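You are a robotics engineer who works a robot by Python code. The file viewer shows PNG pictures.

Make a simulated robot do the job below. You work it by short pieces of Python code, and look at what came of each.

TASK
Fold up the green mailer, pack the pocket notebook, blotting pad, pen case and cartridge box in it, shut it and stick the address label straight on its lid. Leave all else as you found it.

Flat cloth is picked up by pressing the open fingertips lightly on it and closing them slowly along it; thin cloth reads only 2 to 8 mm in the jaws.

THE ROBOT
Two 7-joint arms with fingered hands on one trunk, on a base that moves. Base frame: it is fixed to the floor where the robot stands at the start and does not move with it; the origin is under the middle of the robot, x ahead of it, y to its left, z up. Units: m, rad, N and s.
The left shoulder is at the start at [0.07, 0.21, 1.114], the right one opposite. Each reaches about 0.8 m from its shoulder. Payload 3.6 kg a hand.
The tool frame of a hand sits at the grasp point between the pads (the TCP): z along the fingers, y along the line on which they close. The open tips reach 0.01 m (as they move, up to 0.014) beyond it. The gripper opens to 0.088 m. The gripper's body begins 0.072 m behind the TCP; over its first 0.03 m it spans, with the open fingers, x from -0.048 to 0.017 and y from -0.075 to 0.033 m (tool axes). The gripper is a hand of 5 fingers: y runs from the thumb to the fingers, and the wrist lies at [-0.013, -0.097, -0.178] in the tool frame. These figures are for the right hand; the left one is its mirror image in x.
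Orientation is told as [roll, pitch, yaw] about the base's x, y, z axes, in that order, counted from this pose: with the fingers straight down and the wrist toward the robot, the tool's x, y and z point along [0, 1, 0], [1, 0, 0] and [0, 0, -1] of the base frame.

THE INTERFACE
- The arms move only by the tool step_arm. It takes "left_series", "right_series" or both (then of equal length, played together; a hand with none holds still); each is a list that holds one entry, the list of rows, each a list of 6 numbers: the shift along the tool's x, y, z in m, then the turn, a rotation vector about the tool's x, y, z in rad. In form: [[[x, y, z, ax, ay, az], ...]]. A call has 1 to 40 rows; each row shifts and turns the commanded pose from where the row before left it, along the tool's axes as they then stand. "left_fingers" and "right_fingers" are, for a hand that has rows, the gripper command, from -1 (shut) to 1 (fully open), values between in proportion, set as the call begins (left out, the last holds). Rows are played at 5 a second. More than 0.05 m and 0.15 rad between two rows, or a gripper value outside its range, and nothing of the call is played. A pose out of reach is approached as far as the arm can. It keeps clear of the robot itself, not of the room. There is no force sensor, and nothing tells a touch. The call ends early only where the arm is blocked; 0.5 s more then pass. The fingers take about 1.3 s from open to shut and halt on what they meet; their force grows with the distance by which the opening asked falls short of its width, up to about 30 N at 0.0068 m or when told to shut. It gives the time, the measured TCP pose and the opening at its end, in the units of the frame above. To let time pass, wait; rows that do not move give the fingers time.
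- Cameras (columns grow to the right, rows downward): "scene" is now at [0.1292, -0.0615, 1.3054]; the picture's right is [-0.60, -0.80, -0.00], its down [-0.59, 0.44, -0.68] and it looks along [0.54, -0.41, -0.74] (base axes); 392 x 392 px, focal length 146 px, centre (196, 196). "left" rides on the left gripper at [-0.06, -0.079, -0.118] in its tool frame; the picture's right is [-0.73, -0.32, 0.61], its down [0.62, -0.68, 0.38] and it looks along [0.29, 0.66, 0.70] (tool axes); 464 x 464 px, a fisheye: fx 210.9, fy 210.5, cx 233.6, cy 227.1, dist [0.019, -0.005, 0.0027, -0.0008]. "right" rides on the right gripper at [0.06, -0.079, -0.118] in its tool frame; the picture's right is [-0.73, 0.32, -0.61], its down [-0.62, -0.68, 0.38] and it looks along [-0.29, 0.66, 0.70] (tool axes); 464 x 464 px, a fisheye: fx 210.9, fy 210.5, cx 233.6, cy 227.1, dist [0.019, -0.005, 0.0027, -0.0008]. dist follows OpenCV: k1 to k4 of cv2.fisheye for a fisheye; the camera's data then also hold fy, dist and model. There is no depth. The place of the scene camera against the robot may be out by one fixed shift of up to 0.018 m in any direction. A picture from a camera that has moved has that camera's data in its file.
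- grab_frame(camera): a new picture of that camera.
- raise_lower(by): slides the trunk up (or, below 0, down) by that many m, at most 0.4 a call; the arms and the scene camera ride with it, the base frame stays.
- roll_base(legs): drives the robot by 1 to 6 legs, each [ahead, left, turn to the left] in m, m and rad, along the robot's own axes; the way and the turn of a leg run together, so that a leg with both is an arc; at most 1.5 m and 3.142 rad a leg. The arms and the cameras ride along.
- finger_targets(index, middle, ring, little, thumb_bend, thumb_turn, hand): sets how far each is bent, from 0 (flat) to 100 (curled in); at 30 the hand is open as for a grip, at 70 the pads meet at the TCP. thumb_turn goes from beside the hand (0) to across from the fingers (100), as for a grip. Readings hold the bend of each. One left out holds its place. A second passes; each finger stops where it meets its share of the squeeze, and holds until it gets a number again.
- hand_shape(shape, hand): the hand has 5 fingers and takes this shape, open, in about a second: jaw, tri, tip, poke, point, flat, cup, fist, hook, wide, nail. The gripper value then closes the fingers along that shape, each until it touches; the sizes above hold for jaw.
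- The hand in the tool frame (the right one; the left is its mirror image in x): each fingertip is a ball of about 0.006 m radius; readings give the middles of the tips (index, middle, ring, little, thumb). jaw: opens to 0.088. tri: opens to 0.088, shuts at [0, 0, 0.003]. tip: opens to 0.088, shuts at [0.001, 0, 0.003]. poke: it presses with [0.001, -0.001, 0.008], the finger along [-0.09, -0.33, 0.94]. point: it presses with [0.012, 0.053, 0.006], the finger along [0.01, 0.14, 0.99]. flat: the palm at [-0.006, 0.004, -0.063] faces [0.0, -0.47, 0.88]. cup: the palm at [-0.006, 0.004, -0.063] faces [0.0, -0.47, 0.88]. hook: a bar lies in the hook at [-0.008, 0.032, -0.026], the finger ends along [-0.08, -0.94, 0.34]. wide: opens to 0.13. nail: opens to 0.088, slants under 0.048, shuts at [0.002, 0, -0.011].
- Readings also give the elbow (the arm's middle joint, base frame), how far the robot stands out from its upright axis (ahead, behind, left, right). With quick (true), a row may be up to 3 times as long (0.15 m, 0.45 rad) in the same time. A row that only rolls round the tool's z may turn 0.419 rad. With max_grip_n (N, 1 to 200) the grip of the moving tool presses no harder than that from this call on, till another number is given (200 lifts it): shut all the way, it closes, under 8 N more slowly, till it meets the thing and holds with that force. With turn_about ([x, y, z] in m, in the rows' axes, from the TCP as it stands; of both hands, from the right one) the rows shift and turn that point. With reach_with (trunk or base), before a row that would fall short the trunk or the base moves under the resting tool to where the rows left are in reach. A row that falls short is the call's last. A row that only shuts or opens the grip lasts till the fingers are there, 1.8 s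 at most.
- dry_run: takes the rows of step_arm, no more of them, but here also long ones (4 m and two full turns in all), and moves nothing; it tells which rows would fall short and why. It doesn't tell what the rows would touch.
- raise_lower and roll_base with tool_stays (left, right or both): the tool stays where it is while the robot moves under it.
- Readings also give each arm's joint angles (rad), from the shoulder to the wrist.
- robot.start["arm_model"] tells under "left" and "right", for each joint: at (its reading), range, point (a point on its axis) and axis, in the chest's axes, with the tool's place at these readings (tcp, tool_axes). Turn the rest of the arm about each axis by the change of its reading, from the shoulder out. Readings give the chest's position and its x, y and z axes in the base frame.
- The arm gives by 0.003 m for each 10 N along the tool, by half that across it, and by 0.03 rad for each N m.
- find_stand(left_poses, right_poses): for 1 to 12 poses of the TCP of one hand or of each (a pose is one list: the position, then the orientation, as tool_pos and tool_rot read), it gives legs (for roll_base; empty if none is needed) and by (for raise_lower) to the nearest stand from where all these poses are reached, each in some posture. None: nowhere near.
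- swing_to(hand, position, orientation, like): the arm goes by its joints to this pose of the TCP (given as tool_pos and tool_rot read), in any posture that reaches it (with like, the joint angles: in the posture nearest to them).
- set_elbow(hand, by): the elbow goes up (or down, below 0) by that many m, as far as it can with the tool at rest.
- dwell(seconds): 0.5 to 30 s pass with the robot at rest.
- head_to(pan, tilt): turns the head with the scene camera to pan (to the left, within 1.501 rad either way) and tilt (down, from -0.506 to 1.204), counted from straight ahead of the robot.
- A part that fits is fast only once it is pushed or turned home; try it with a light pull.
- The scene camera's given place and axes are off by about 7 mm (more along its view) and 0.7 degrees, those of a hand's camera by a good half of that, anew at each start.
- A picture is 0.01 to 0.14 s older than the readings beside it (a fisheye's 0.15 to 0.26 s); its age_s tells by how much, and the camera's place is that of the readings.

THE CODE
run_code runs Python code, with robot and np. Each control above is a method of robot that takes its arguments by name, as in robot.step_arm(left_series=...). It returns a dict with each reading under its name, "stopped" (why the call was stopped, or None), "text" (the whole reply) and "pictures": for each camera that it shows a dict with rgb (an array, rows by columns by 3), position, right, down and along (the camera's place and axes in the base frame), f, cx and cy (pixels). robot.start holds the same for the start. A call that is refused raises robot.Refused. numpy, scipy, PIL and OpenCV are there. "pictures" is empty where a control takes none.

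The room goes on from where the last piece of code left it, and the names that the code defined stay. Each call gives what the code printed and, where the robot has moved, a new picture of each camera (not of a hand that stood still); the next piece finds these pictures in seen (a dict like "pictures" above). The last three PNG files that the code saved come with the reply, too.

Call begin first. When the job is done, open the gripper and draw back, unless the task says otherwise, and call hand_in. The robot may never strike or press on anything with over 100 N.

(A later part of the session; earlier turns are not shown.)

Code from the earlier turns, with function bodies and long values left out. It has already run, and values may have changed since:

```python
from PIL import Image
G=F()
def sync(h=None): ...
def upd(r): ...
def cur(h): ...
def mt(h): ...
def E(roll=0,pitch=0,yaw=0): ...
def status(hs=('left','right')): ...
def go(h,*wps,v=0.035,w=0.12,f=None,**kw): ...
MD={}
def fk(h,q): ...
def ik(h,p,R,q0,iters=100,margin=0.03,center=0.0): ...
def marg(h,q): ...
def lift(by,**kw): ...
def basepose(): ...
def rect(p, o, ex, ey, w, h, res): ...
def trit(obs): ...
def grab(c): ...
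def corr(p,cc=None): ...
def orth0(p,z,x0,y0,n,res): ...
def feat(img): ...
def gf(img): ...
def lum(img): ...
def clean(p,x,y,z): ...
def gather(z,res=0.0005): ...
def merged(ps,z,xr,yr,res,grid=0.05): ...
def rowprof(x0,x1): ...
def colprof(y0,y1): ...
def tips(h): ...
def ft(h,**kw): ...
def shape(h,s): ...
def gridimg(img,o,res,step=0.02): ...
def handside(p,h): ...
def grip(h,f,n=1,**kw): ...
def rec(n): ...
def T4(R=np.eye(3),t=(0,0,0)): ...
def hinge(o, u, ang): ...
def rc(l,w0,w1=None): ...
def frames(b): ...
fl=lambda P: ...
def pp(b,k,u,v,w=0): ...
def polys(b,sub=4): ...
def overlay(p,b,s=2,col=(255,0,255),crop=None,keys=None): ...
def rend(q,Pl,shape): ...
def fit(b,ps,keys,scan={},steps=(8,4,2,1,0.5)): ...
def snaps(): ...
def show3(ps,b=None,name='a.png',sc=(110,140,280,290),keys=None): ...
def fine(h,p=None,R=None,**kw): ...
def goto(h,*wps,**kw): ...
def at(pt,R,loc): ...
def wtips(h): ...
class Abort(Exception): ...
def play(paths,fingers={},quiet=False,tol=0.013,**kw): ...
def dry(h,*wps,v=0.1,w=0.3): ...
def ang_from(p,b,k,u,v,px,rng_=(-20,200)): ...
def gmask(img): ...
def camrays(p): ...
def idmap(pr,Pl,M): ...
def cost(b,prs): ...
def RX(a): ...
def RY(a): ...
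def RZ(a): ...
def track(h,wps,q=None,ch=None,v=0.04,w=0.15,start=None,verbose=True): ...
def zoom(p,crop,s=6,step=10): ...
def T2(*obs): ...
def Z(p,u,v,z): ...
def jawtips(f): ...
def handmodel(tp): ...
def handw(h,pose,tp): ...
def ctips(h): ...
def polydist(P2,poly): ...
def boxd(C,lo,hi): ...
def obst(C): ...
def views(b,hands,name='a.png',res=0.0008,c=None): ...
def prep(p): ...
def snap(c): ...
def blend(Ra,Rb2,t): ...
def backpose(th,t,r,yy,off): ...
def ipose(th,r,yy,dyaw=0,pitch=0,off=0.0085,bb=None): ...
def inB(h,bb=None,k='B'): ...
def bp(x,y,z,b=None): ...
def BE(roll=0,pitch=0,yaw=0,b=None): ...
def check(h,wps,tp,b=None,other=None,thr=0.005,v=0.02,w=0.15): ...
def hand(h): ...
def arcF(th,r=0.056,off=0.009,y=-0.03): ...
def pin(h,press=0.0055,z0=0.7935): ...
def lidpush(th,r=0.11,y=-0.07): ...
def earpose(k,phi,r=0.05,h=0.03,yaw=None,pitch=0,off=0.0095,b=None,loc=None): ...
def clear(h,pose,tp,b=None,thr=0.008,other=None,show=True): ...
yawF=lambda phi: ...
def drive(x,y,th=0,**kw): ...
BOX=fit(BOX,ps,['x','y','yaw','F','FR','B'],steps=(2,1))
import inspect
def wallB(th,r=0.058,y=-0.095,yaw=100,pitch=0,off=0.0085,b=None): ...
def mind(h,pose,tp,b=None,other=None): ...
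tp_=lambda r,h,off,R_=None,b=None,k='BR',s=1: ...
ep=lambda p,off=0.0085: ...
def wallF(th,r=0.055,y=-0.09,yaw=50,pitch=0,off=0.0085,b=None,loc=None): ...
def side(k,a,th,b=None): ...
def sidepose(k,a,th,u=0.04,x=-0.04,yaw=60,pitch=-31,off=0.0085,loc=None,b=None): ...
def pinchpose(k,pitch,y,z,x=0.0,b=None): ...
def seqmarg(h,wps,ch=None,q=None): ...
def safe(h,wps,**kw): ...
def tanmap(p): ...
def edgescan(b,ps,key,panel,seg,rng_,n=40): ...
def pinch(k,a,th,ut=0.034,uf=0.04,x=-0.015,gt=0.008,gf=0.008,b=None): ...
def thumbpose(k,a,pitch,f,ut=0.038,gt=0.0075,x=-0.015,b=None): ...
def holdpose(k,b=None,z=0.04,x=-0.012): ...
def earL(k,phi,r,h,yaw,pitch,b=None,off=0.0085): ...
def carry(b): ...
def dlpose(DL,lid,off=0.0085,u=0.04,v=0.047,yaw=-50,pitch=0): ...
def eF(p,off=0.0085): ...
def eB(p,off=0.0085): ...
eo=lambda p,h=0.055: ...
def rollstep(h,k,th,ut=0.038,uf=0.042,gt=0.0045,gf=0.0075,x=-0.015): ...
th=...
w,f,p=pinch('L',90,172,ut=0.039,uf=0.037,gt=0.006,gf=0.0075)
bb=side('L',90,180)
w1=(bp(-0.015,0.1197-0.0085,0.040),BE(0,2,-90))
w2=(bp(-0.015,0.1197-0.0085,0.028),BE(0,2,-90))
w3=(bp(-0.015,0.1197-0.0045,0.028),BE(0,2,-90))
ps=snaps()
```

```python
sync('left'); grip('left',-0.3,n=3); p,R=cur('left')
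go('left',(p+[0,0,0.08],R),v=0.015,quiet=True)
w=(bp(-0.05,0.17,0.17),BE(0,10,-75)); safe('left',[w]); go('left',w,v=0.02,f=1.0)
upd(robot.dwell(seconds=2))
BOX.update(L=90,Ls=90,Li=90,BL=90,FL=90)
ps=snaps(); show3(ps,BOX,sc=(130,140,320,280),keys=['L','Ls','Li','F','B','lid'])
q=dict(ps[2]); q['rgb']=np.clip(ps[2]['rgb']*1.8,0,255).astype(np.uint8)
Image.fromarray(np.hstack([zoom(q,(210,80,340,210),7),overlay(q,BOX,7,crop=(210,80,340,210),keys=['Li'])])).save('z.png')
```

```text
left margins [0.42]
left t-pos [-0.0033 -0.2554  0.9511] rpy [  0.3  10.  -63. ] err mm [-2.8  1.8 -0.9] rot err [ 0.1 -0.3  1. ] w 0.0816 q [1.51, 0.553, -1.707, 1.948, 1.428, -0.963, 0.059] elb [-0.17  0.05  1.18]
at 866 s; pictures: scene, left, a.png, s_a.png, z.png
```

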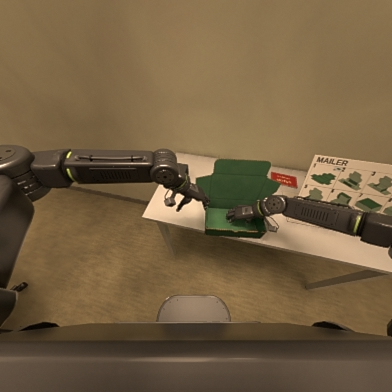

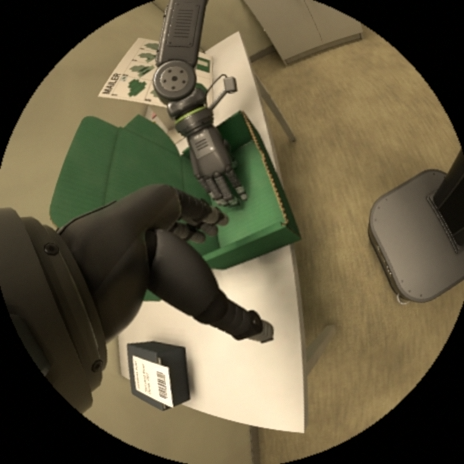

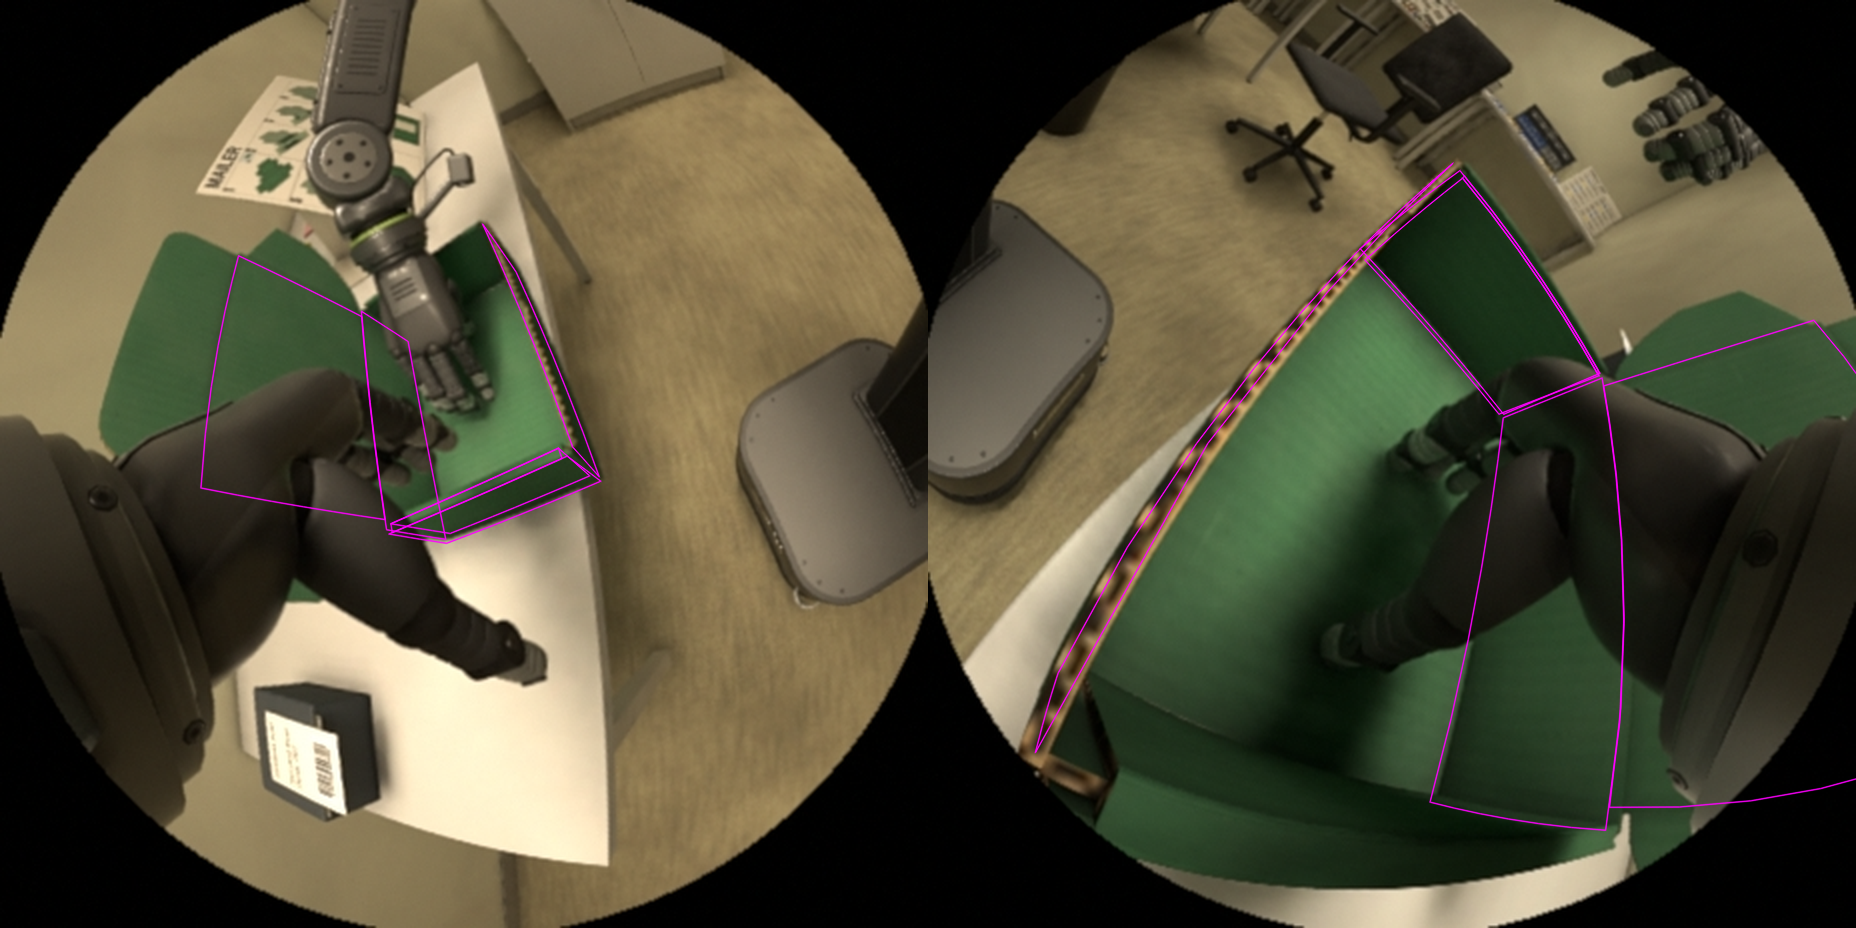

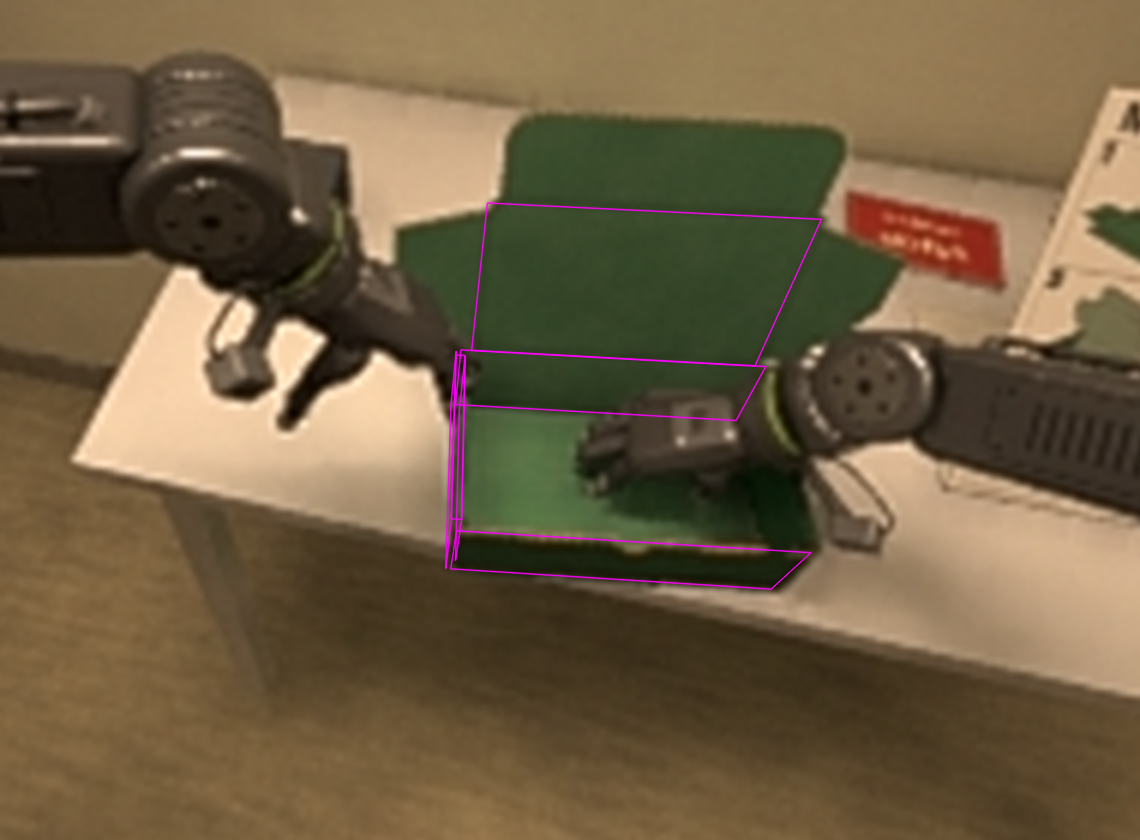

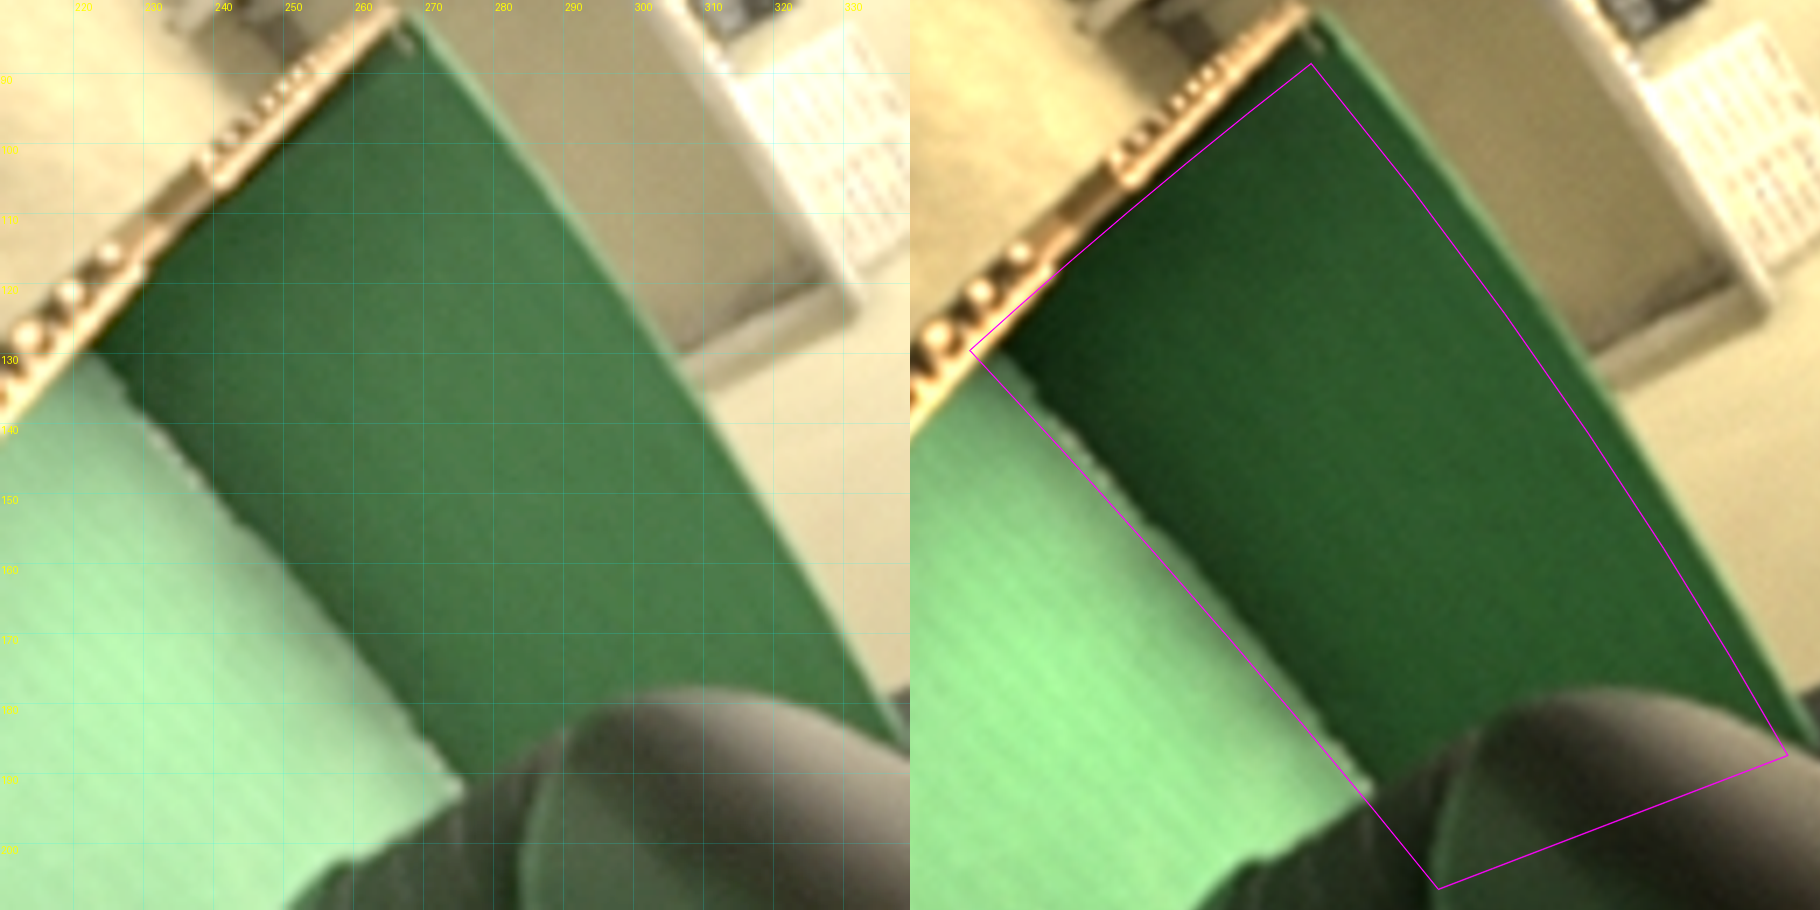

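```python
sync(); p,R=cur('right'); wr=[(p+[0,0,0.04],R),(bp(-0.02,-0.05,0.13),BE(0,0,80)),(bp(-0.06,-0.17,0.17),BE(0,10,70))]
check('right',wr,ctips('right'),BOX,thr=0.01); safe('right',wr); go('right',*wr,v=0.02,f=1.0)
print({k:v for k,v in G.r.items() if k not in('text','pictures') and 'tips' not in k})
print({k:(v if k!='rng' else '') for k,v in MD['right'].items()})
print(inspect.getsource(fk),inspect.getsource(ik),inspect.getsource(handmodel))
ps=snaps(); b3=fit(BOX,ps,['x','y','yaw','B','lid','DL','DR','T']); show3(ps,b3,sc=(130,140,320,280))
```

```text
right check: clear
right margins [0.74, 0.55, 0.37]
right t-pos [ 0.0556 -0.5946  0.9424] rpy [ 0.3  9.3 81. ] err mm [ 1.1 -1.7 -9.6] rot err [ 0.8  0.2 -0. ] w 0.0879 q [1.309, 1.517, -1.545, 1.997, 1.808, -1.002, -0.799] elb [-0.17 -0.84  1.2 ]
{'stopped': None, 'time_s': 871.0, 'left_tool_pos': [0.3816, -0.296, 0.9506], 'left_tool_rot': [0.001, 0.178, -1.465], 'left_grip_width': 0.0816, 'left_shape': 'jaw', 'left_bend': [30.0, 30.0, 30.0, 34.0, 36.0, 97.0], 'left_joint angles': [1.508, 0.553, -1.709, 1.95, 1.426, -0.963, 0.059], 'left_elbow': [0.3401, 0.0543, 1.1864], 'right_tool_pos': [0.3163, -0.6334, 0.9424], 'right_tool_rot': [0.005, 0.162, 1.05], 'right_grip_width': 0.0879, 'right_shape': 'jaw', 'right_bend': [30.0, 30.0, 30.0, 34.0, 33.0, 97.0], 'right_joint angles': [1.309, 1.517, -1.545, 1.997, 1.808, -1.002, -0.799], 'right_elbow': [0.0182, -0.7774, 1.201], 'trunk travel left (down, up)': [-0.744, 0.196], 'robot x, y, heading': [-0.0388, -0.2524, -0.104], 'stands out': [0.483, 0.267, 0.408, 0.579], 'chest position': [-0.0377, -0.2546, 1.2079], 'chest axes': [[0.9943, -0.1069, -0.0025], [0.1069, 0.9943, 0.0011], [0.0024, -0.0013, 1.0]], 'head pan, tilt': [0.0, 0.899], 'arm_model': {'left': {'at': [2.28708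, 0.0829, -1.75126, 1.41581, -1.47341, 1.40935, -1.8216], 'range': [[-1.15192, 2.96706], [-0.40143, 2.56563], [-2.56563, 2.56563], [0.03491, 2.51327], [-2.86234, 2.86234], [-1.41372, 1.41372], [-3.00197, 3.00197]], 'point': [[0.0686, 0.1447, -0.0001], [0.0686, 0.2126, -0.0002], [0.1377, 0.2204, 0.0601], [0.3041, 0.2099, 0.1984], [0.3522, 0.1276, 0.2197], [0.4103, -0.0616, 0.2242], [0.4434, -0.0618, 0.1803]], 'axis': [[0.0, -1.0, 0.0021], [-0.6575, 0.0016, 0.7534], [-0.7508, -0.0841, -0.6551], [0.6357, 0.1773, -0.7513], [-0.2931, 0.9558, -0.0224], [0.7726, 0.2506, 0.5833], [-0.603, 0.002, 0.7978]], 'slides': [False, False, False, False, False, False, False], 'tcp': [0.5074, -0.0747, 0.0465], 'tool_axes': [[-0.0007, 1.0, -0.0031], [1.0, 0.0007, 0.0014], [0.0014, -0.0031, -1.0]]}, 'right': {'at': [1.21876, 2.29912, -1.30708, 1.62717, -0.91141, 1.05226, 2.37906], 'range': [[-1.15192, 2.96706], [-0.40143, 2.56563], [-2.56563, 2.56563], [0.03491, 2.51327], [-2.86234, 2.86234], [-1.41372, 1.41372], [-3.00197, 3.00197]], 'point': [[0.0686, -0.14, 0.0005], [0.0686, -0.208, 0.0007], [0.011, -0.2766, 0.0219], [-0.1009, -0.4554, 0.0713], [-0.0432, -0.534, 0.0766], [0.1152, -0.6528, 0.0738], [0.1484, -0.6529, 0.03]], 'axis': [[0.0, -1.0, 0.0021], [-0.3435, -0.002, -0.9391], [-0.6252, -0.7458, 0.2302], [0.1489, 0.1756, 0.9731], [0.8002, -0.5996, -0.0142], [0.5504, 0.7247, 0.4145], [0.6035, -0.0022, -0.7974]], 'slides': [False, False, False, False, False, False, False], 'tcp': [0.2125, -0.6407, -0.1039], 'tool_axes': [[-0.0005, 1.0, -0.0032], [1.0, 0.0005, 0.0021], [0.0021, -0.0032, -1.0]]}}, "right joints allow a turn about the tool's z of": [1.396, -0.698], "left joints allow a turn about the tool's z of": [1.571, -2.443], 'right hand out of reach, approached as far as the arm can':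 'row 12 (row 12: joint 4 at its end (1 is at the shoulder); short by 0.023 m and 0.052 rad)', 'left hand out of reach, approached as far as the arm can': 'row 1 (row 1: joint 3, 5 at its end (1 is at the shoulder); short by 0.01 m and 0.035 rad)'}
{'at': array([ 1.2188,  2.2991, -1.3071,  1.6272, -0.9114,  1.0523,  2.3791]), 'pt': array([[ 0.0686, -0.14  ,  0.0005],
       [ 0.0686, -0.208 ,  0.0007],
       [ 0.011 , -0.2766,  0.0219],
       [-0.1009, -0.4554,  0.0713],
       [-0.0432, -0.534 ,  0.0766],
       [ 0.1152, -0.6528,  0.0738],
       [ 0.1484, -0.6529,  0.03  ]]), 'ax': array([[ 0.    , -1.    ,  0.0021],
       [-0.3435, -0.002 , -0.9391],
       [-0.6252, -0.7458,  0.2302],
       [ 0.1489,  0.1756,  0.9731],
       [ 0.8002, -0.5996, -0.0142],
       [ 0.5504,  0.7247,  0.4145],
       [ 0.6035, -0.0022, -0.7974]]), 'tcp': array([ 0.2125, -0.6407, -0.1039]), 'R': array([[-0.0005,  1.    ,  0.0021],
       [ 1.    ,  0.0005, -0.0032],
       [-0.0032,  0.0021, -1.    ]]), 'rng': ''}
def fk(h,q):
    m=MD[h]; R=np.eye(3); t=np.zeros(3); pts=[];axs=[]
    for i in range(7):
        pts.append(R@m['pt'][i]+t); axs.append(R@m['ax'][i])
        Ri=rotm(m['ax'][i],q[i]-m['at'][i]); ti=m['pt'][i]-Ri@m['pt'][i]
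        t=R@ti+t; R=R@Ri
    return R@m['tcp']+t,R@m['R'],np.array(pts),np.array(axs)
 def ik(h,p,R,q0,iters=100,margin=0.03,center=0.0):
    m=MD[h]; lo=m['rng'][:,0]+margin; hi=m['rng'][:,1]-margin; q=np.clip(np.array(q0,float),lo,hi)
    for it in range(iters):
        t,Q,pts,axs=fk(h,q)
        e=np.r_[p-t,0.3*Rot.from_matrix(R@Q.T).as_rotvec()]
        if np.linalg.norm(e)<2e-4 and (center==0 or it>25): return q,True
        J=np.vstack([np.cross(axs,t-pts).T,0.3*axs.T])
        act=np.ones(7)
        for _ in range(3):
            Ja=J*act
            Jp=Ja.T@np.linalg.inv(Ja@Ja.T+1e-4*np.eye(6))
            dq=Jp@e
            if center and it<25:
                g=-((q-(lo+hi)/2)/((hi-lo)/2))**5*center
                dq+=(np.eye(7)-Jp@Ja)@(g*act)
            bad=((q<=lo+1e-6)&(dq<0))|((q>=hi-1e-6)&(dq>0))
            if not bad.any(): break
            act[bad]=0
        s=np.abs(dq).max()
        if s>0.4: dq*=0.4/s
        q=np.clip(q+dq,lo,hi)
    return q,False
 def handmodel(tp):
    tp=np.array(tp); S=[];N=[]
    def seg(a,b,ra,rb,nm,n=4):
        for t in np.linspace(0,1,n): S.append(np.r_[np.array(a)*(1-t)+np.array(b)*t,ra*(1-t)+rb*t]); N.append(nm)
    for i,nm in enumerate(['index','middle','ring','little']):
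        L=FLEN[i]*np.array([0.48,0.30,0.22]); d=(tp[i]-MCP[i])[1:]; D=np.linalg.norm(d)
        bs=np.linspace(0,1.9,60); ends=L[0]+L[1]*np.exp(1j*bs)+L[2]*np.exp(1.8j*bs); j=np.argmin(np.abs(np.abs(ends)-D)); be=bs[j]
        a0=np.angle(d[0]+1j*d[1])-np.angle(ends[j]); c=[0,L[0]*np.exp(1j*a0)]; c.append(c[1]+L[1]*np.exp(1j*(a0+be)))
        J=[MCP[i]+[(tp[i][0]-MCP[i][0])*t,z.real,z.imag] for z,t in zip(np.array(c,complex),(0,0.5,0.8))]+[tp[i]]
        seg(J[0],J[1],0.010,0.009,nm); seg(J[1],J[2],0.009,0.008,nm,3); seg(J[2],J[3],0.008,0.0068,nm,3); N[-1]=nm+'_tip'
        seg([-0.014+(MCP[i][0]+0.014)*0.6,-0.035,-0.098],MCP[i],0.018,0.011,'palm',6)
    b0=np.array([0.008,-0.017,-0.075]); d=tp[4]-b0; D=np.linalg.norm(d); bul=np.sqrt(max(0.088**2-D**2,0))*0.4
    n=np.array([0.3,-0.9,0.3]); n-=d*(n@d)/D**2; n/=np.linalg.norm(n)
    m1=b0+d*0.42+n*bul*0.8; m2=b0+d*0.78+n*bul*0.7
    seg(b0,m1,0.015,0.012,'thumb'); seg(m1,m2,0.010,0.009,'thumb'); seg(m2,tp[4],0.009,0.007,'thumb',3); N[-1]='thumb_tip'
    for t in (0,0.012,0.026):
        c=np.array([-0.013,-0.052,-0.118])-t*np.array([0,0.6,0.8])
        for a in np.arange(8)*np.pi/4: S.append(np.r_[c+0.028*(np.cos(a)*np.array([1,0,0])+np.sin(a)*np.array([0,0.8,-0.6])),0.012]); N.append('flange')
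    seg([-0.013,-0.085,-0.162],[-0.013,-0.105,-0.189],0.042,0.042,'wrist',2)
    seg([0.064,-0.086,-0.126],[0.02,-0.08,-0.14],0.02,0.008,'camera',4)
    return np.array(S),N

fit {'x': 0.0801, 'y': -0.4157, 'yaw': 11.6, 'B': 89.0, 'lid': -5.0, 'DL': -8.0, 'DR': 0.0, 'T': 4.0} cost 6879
at 872 s; pictures: scene, right, a.png, s_a.png
```

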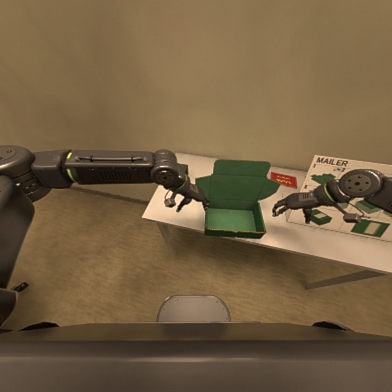

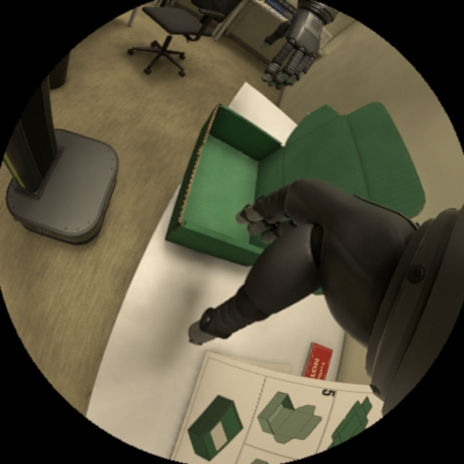

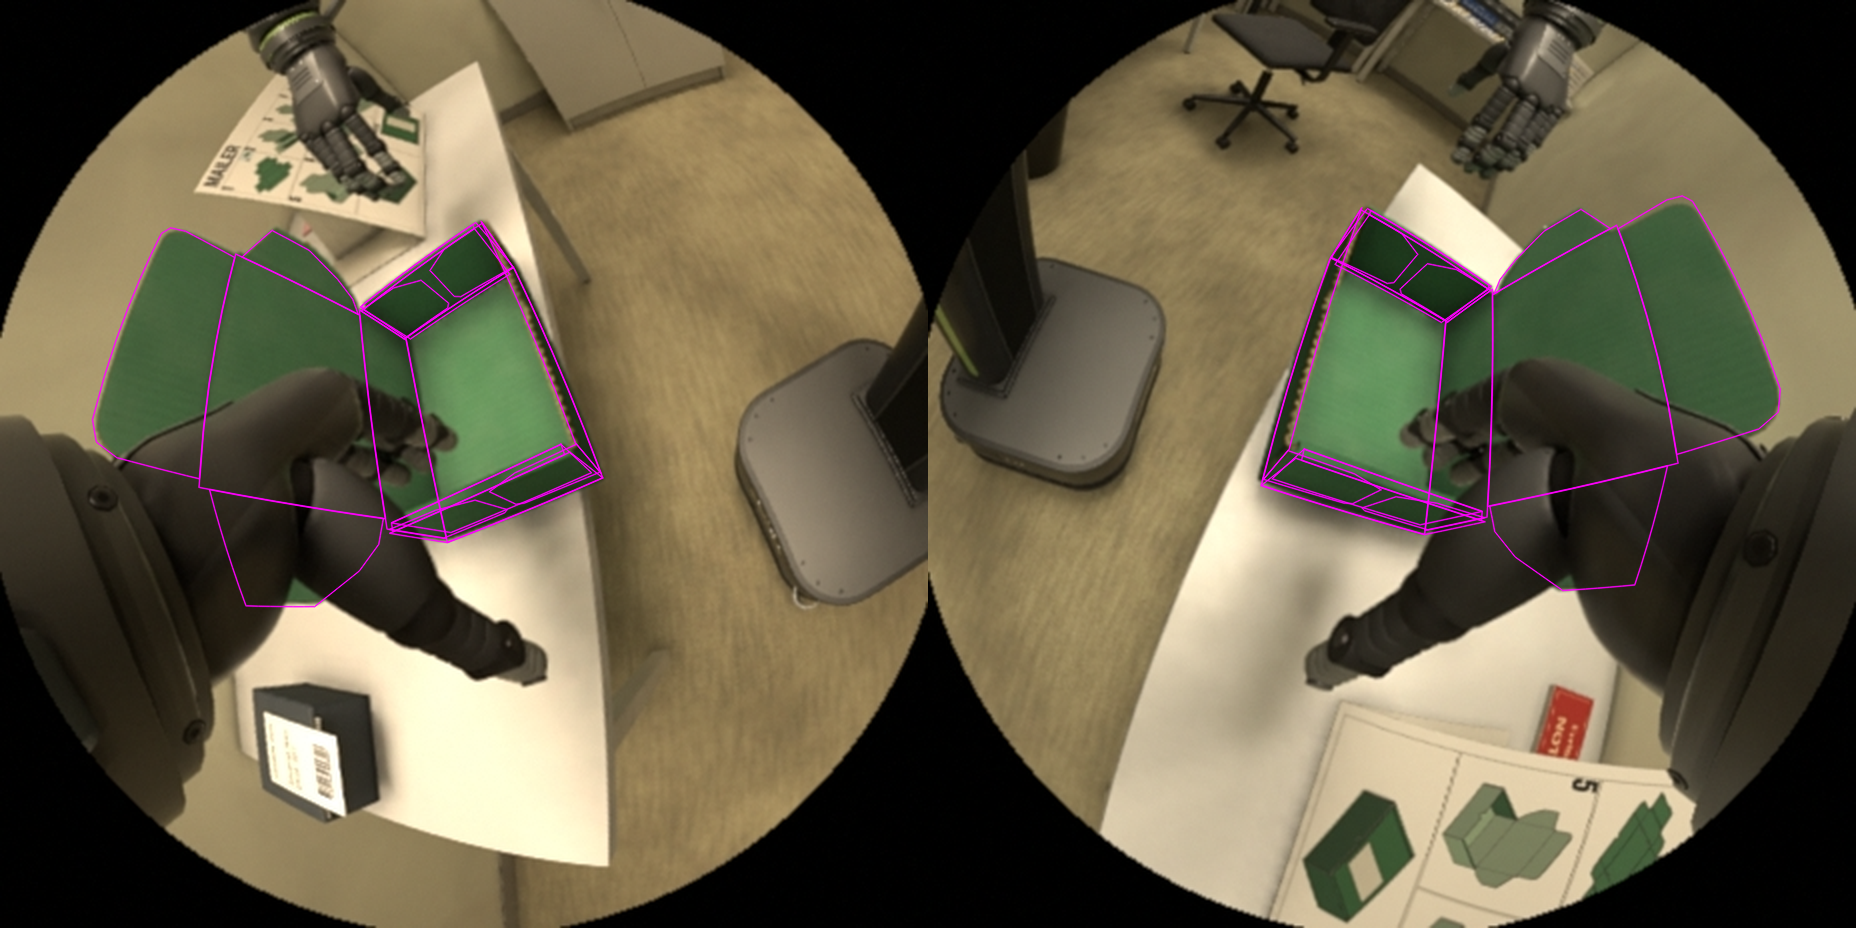

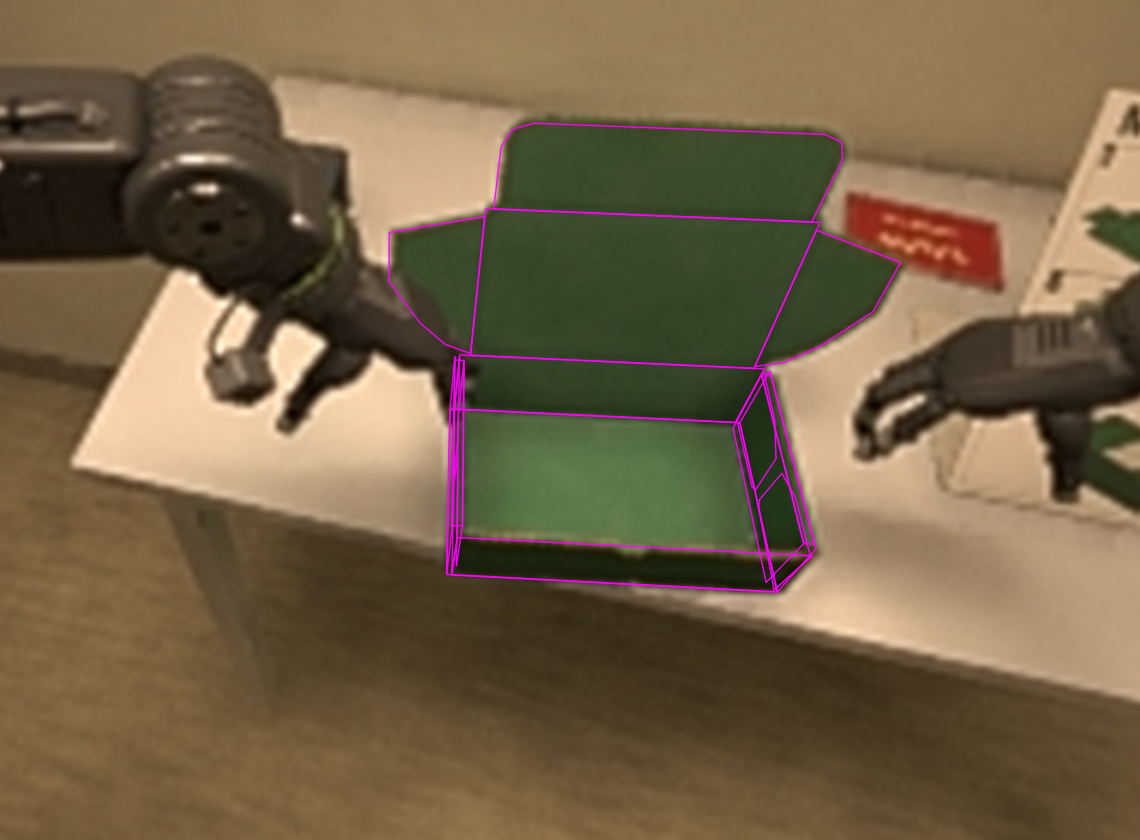

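```python
BOX.update(b3)
Image.fromarray(np.hstack([zoom(ps[1],(344,140,464,320),5),zoom(ps[2],(0,70,120,250),5)])).save('z.png')
X,Y,Th=basepose()
def inrobot(P): return RZ(-np.degrees(Th))@(np.array(P)-[X,Y,0])
for (a,c) in [((428.5,199),(62,150)),((456.5,252.5),(41,200))]:
    r_=T2((ps[1],*a),(ps[2],*c)); print(r_, inrobot(r_[0] if isinstance(r_,tuple) else r_))
```

```text
(array([-0.3243, -0.3995,  0.5342]), [0.0009, 0.0009]) [ 0.0758 -0.0559  0.5342]
(array([-0.998 , -0.2977, -0.8234]), [0.0385, 0.0385]) [-0.5492  0.2157 -0.8234]
at 872 s; pictures: z.png
```

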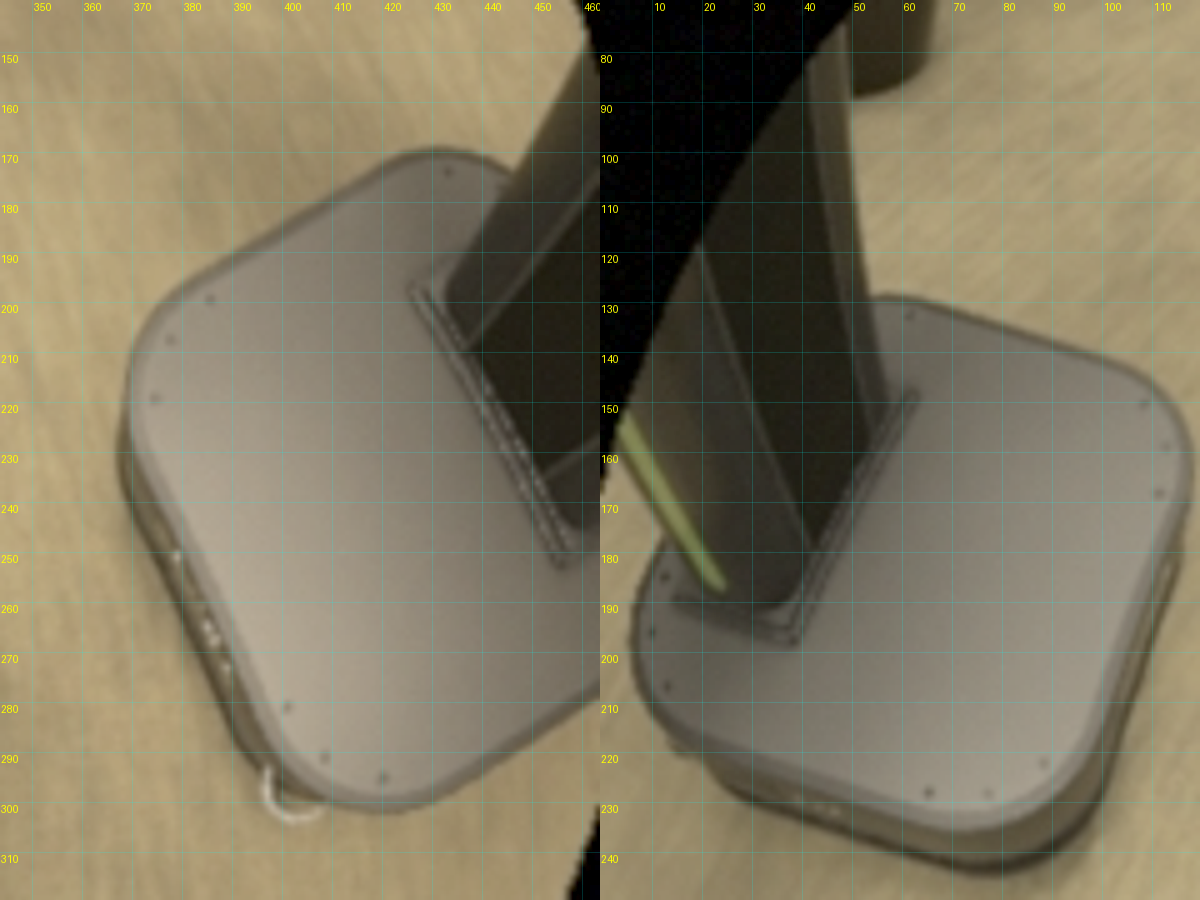

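```python
for (a,c) in [((425.5,196.5),(38,198.5)),((455.8,253.5),(63,148)),((377.5,207.5),(77,228)),((408.5,291),(112.5,159))]:
    r_=T2((ps[1],*a),(ps[2],*c)); print(r_[1], inrobot(r_[0]))
w=(np.array([0.0,-0.62,0.97]),E(-35,-10,110)); print(seqmarg('right',[w])); 
track('right',[w]); clear('right',w,jawtips(1),BOX,thr=0.03)
```

```text
[0.0018, 0.0018] [-0.0561 -0.1217  0.2527]
[0.0006, 0.0006] [-0.0576  0.1253  0.2459]
[0.0001, 0.0001] [ 0.1452 -0.1838  0.2501]
[0.0005, 0.0005] [0.1798 0.1509 0.2429]
[0.39]
0 ok [ 1.49  1.95 -1.88  2.12  2.5  -0.83 -2.26] margin 0.37
clear
at 872 s; pictures: none, as the robot has not moved
```

```python
h0=holdpose('R'); TB={**BOX,'x':0.118,'y':-0.385,'yaw':-1}
wr=[(h0[0]+[0,0,0.07],h0[1]),h0]; check('right',wr[:1],jawtips(-0.2),BOX,thr=0.01); safe('right',wr+[holdpose('R',TB)])
w=(np.array([-0.08,-0.12,0.98]),E(0,0,-55)); safe('left',[w]); go('left',w,v=0.025,quiet=True)
goto('right',wr[0],v=0.02,f=-0.25); goto('right',h0,v=0.012)
grip('right',-1,n=4,max_grip_n=14); sync('right')
pa,Ra=cur('right'); rel=np.linalg.inv(frames(BOX)['base'])@T4(Ra,pa)
go('right',carry(TB),v=0.005,w=0.03)
grip('right',-0.25,n=3); p,R=cur('right'); go('right',(p+[0,0,0.07],R),(np.array([0.02,-0.62,0.98]),E(0,0,65)),v=0.02)
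G.focus=np.array([0.12,-0.385,0.85])
ps=snaps(); b3=fit(TB,ps,['x','y','yaw','B','lid','DL','DR','T']); show3(ps,b3,sc=(130,140,320,280))
```

```text
right check: clear
right margins [0.39, 0.48, 0.63]
left margins [0.21]
right t-pos [ 0.0927 -0.5311  0.891 ] rpy [  0.    0.2 101.8] err mm [ 1.   0.9 -1. ] rot err [-0.2 -0.   0.2] w 0.0338 q [1.264, 1.218, -1.621, 1.672, 2.089, -0.995, -1.34] elb [-0.1  -0.79  1.17]
right t-pos [ 0.0892 -0.5306  0.8227] rpy [  0.2   0.1 101.5] err mm [-2.5  1.3  0.7] rot err [-0.2  0.2 -0.1] w 0.0338 q [1.11, 1.138, -1.623, 1.555, 2.101, -0.887, -1.457] elb [-0.09 -0.77  1.14]
right t-pos [ 0.1018 -0.5013  0.8237] rpy [ 0.2  0.2 88.9] err mm [-0.1 -2.   0.3] rot err [-0.1  0.  -0. ] w 0.0048 q [1.175, 1.11, -1.705, 1.613, 2.023, -0.702, -1.161] elb [-0.08 -0.77  1.14]
right t-pos [ 0.0215 -0.6235  0.9791] rpy [-0.4 -0.1 65.1] err mm [ 1.5 -3.5 -0.9] rot err [-0.1 -0.4  0.1] w 0.0331 q [1.358, 1.82, -1.564, 2.173, 1.911, -0.838, -0.717] elb [-0.26 -0.86  1.22]
fit {'x': 0.127, 'y': -0.3898, 'yaw': -4.6, 'B': 89.0, 'lid': -5.0, 'DL': -6.0, 'DR': -3.5, 'T': 8.5} cost 5007
at 892 s; pictures: scene, right, left, a.png, s_a.png
```

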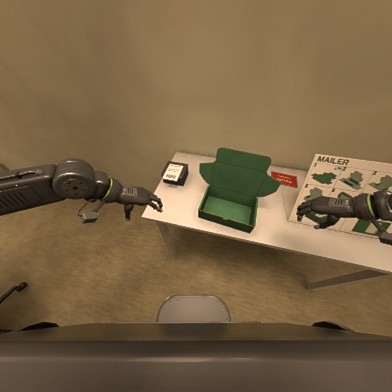

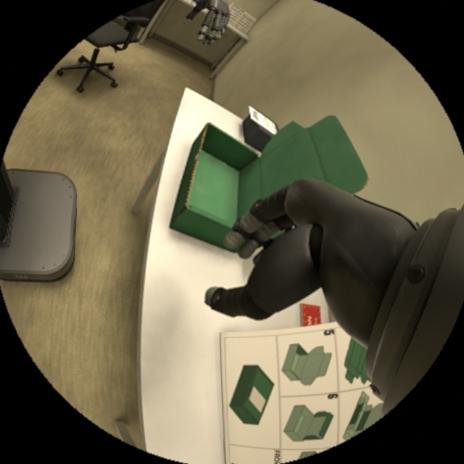

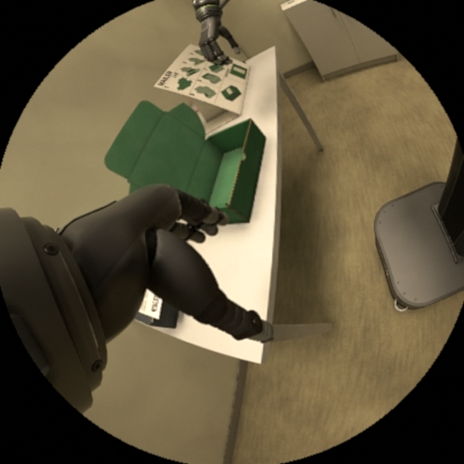

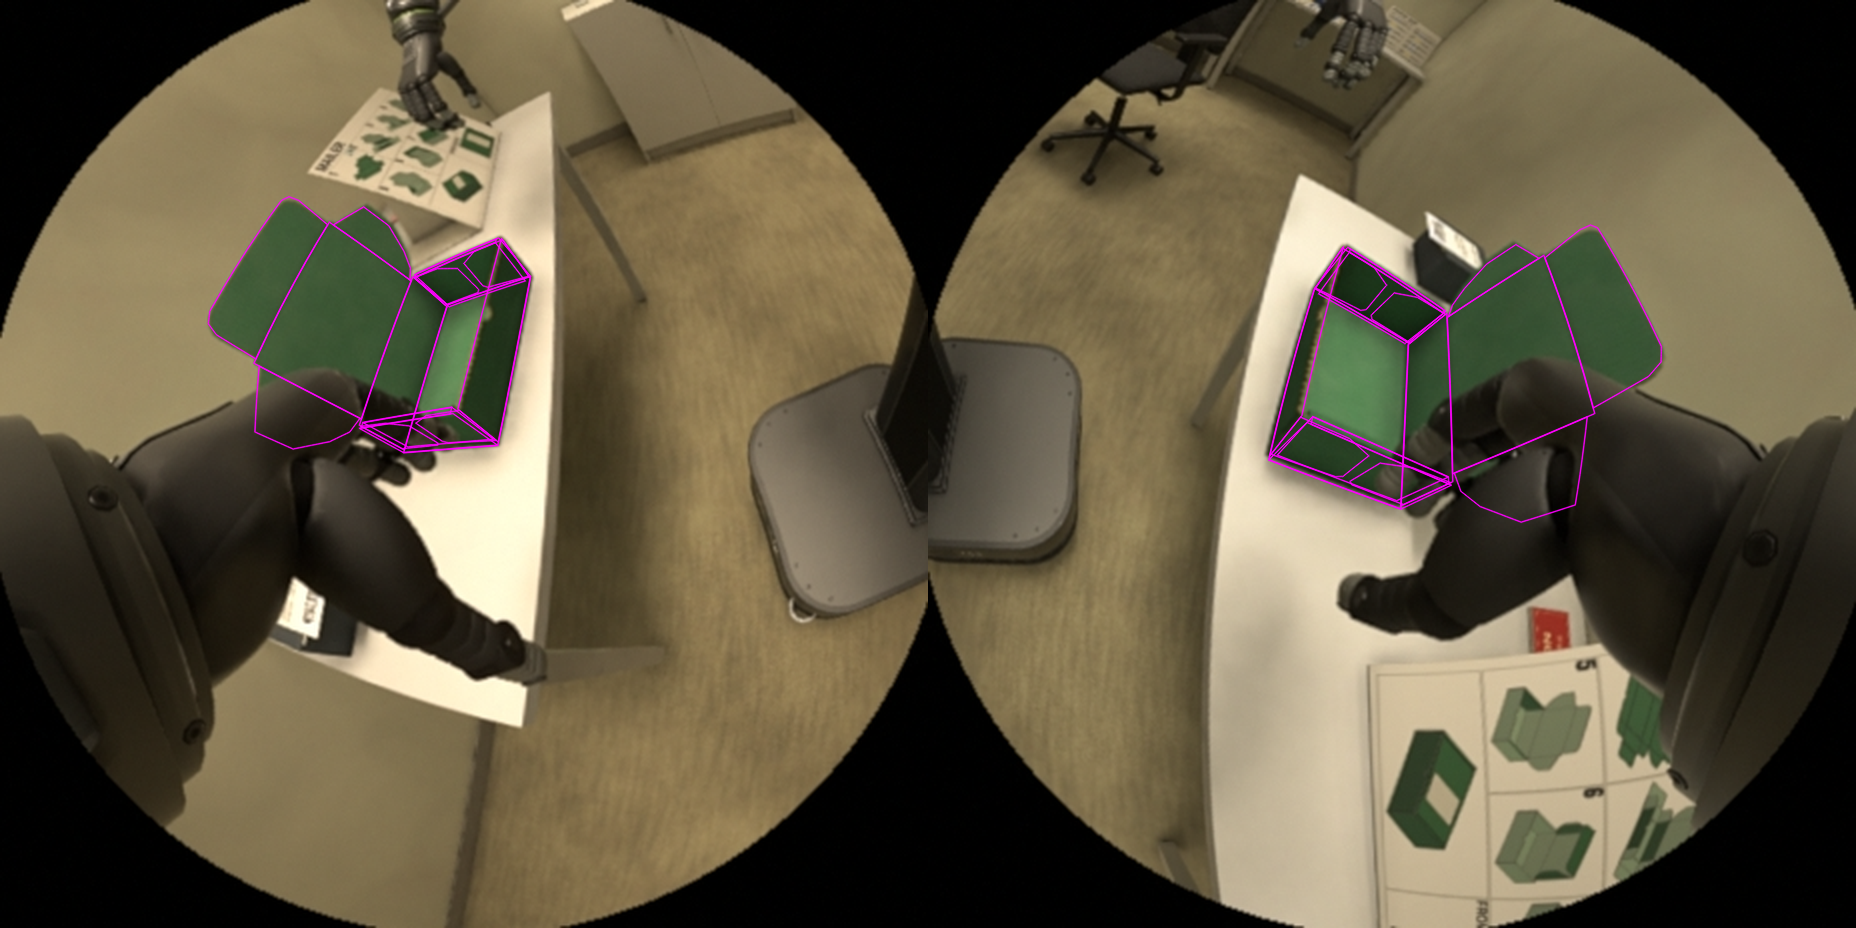

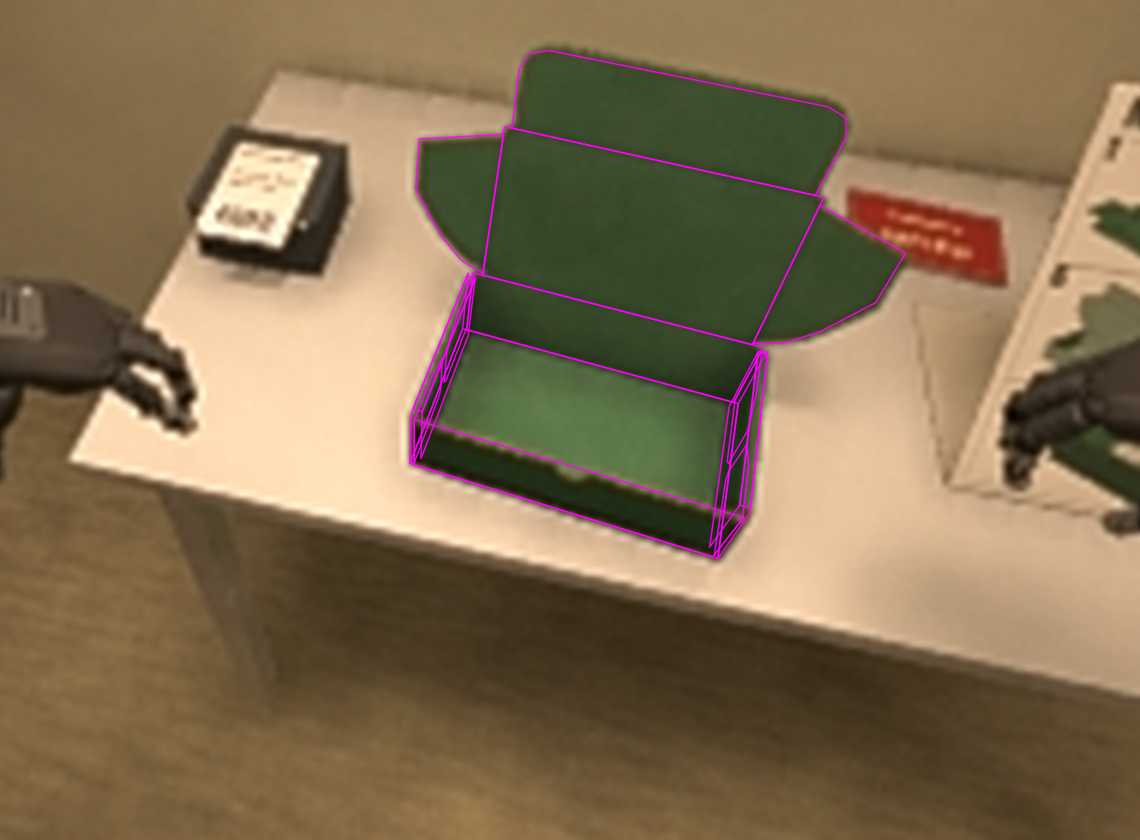

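```python
BOX.update(b3); BOX.update(T=5,DR=-1,DL=-8)
for nm,uv in dict(cab_fl=(324,80),cab_fr=(396,57.5),cab_backl=(310,63),legR=(321,150),legL=(331,325),wallcorner=(286,76)).items(): print(nm,Z(ps[1],*uv,0.0))
print(Z(ps[2],(1197-928)/2,425/2,0),Z(ps[2],(1352-928)/2,155/2,0))
Image.fromarray(zoom(ps[1],(250,0,430,130),6)).save('z.png')
```

```text
cab_fl [-0.0611 -2.1157  0.    ]
cab_fr [-0.856  -2.1724  0.    ]
cab_backl [ 0.029  -2.6414  0.    ]
legR [ 0.0951 -1.1731  0.    ]
legL [ 0.0549 -0.0497  0.    ]
wallcorner [ 0.3542 -2.5489  0.    ]
[ 0.079  -0.0539  0.    ] [0.459  2.3757 0.    ]
at 892 s; pictures: z.png
```

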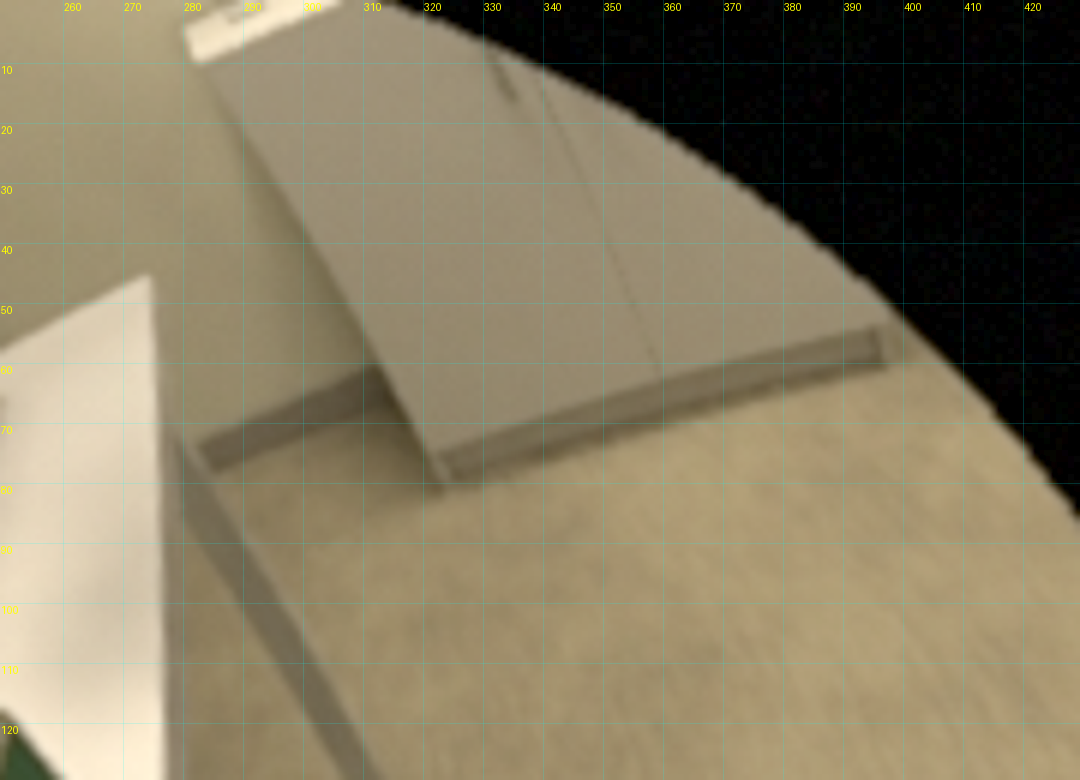

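```python
lift(0.18); status()
drive(-0.2,-0.70,0.0); status()
upd(robot.head_to(pan=-0.2,tilt=0.95))
ps=snaps()
Image.fromarray(np.hstack([np.array(Image.fromarray(p['rgb']).resize((700,700),Image.LANCZOS)) for p in ps])).save('a.png')
```

```text
left t-pos [-0.0794 -0.1208  1.1589] rpy [ -0.1   0.4 -55.2] err mm [0. 0. 0.] rot err [0. 0. 0.] w 0.0816 q [1.532, 1.218, -1.703, 2.299, 1.559, -0.822, -0.18] elb [-0.34  0.16  1.38]
right t-pos [ 0.0222 -0.624   1.1565] rpy [-0.3  0.  65.3] err mm [0. 0. 0.] rot err [0. 0. 0.] w 0.0331 q [1.361, 1.819, -1.567, 2.171, 1.909, -0.838, -0.716] elb [-0.25 -0.86  1.4 ]
base [-0.2062 -0.6922 -0.001 ] chest [-0.201  -0.6955  1.3844] []
left t-pos [ 0.1828 -0.5435  1.1599] rpy [ -0.1   0.3 -69.7] err mm [0. 0. 0.] rot err [0. 0. 0.] w 0.0816 q [1.536, 1.22, -1.702, 2.299, 1.562, -0.824, -0.182] elb [-0.   -0.2   1.37]
right t-pos [ 0.1551 -1.0518  1.1589] rpy [-0.1 -0.2 50.2] err mm [0. 0. 0.] rot err [0. 0. 0.] w 0.0331 q [1.361, 1.822, -1.566, 2.175, 1.911, -0.836, -0.71] elb [-0.18 -1.21  1.4 ]
at 904 s; pictures: scene, right, left
```

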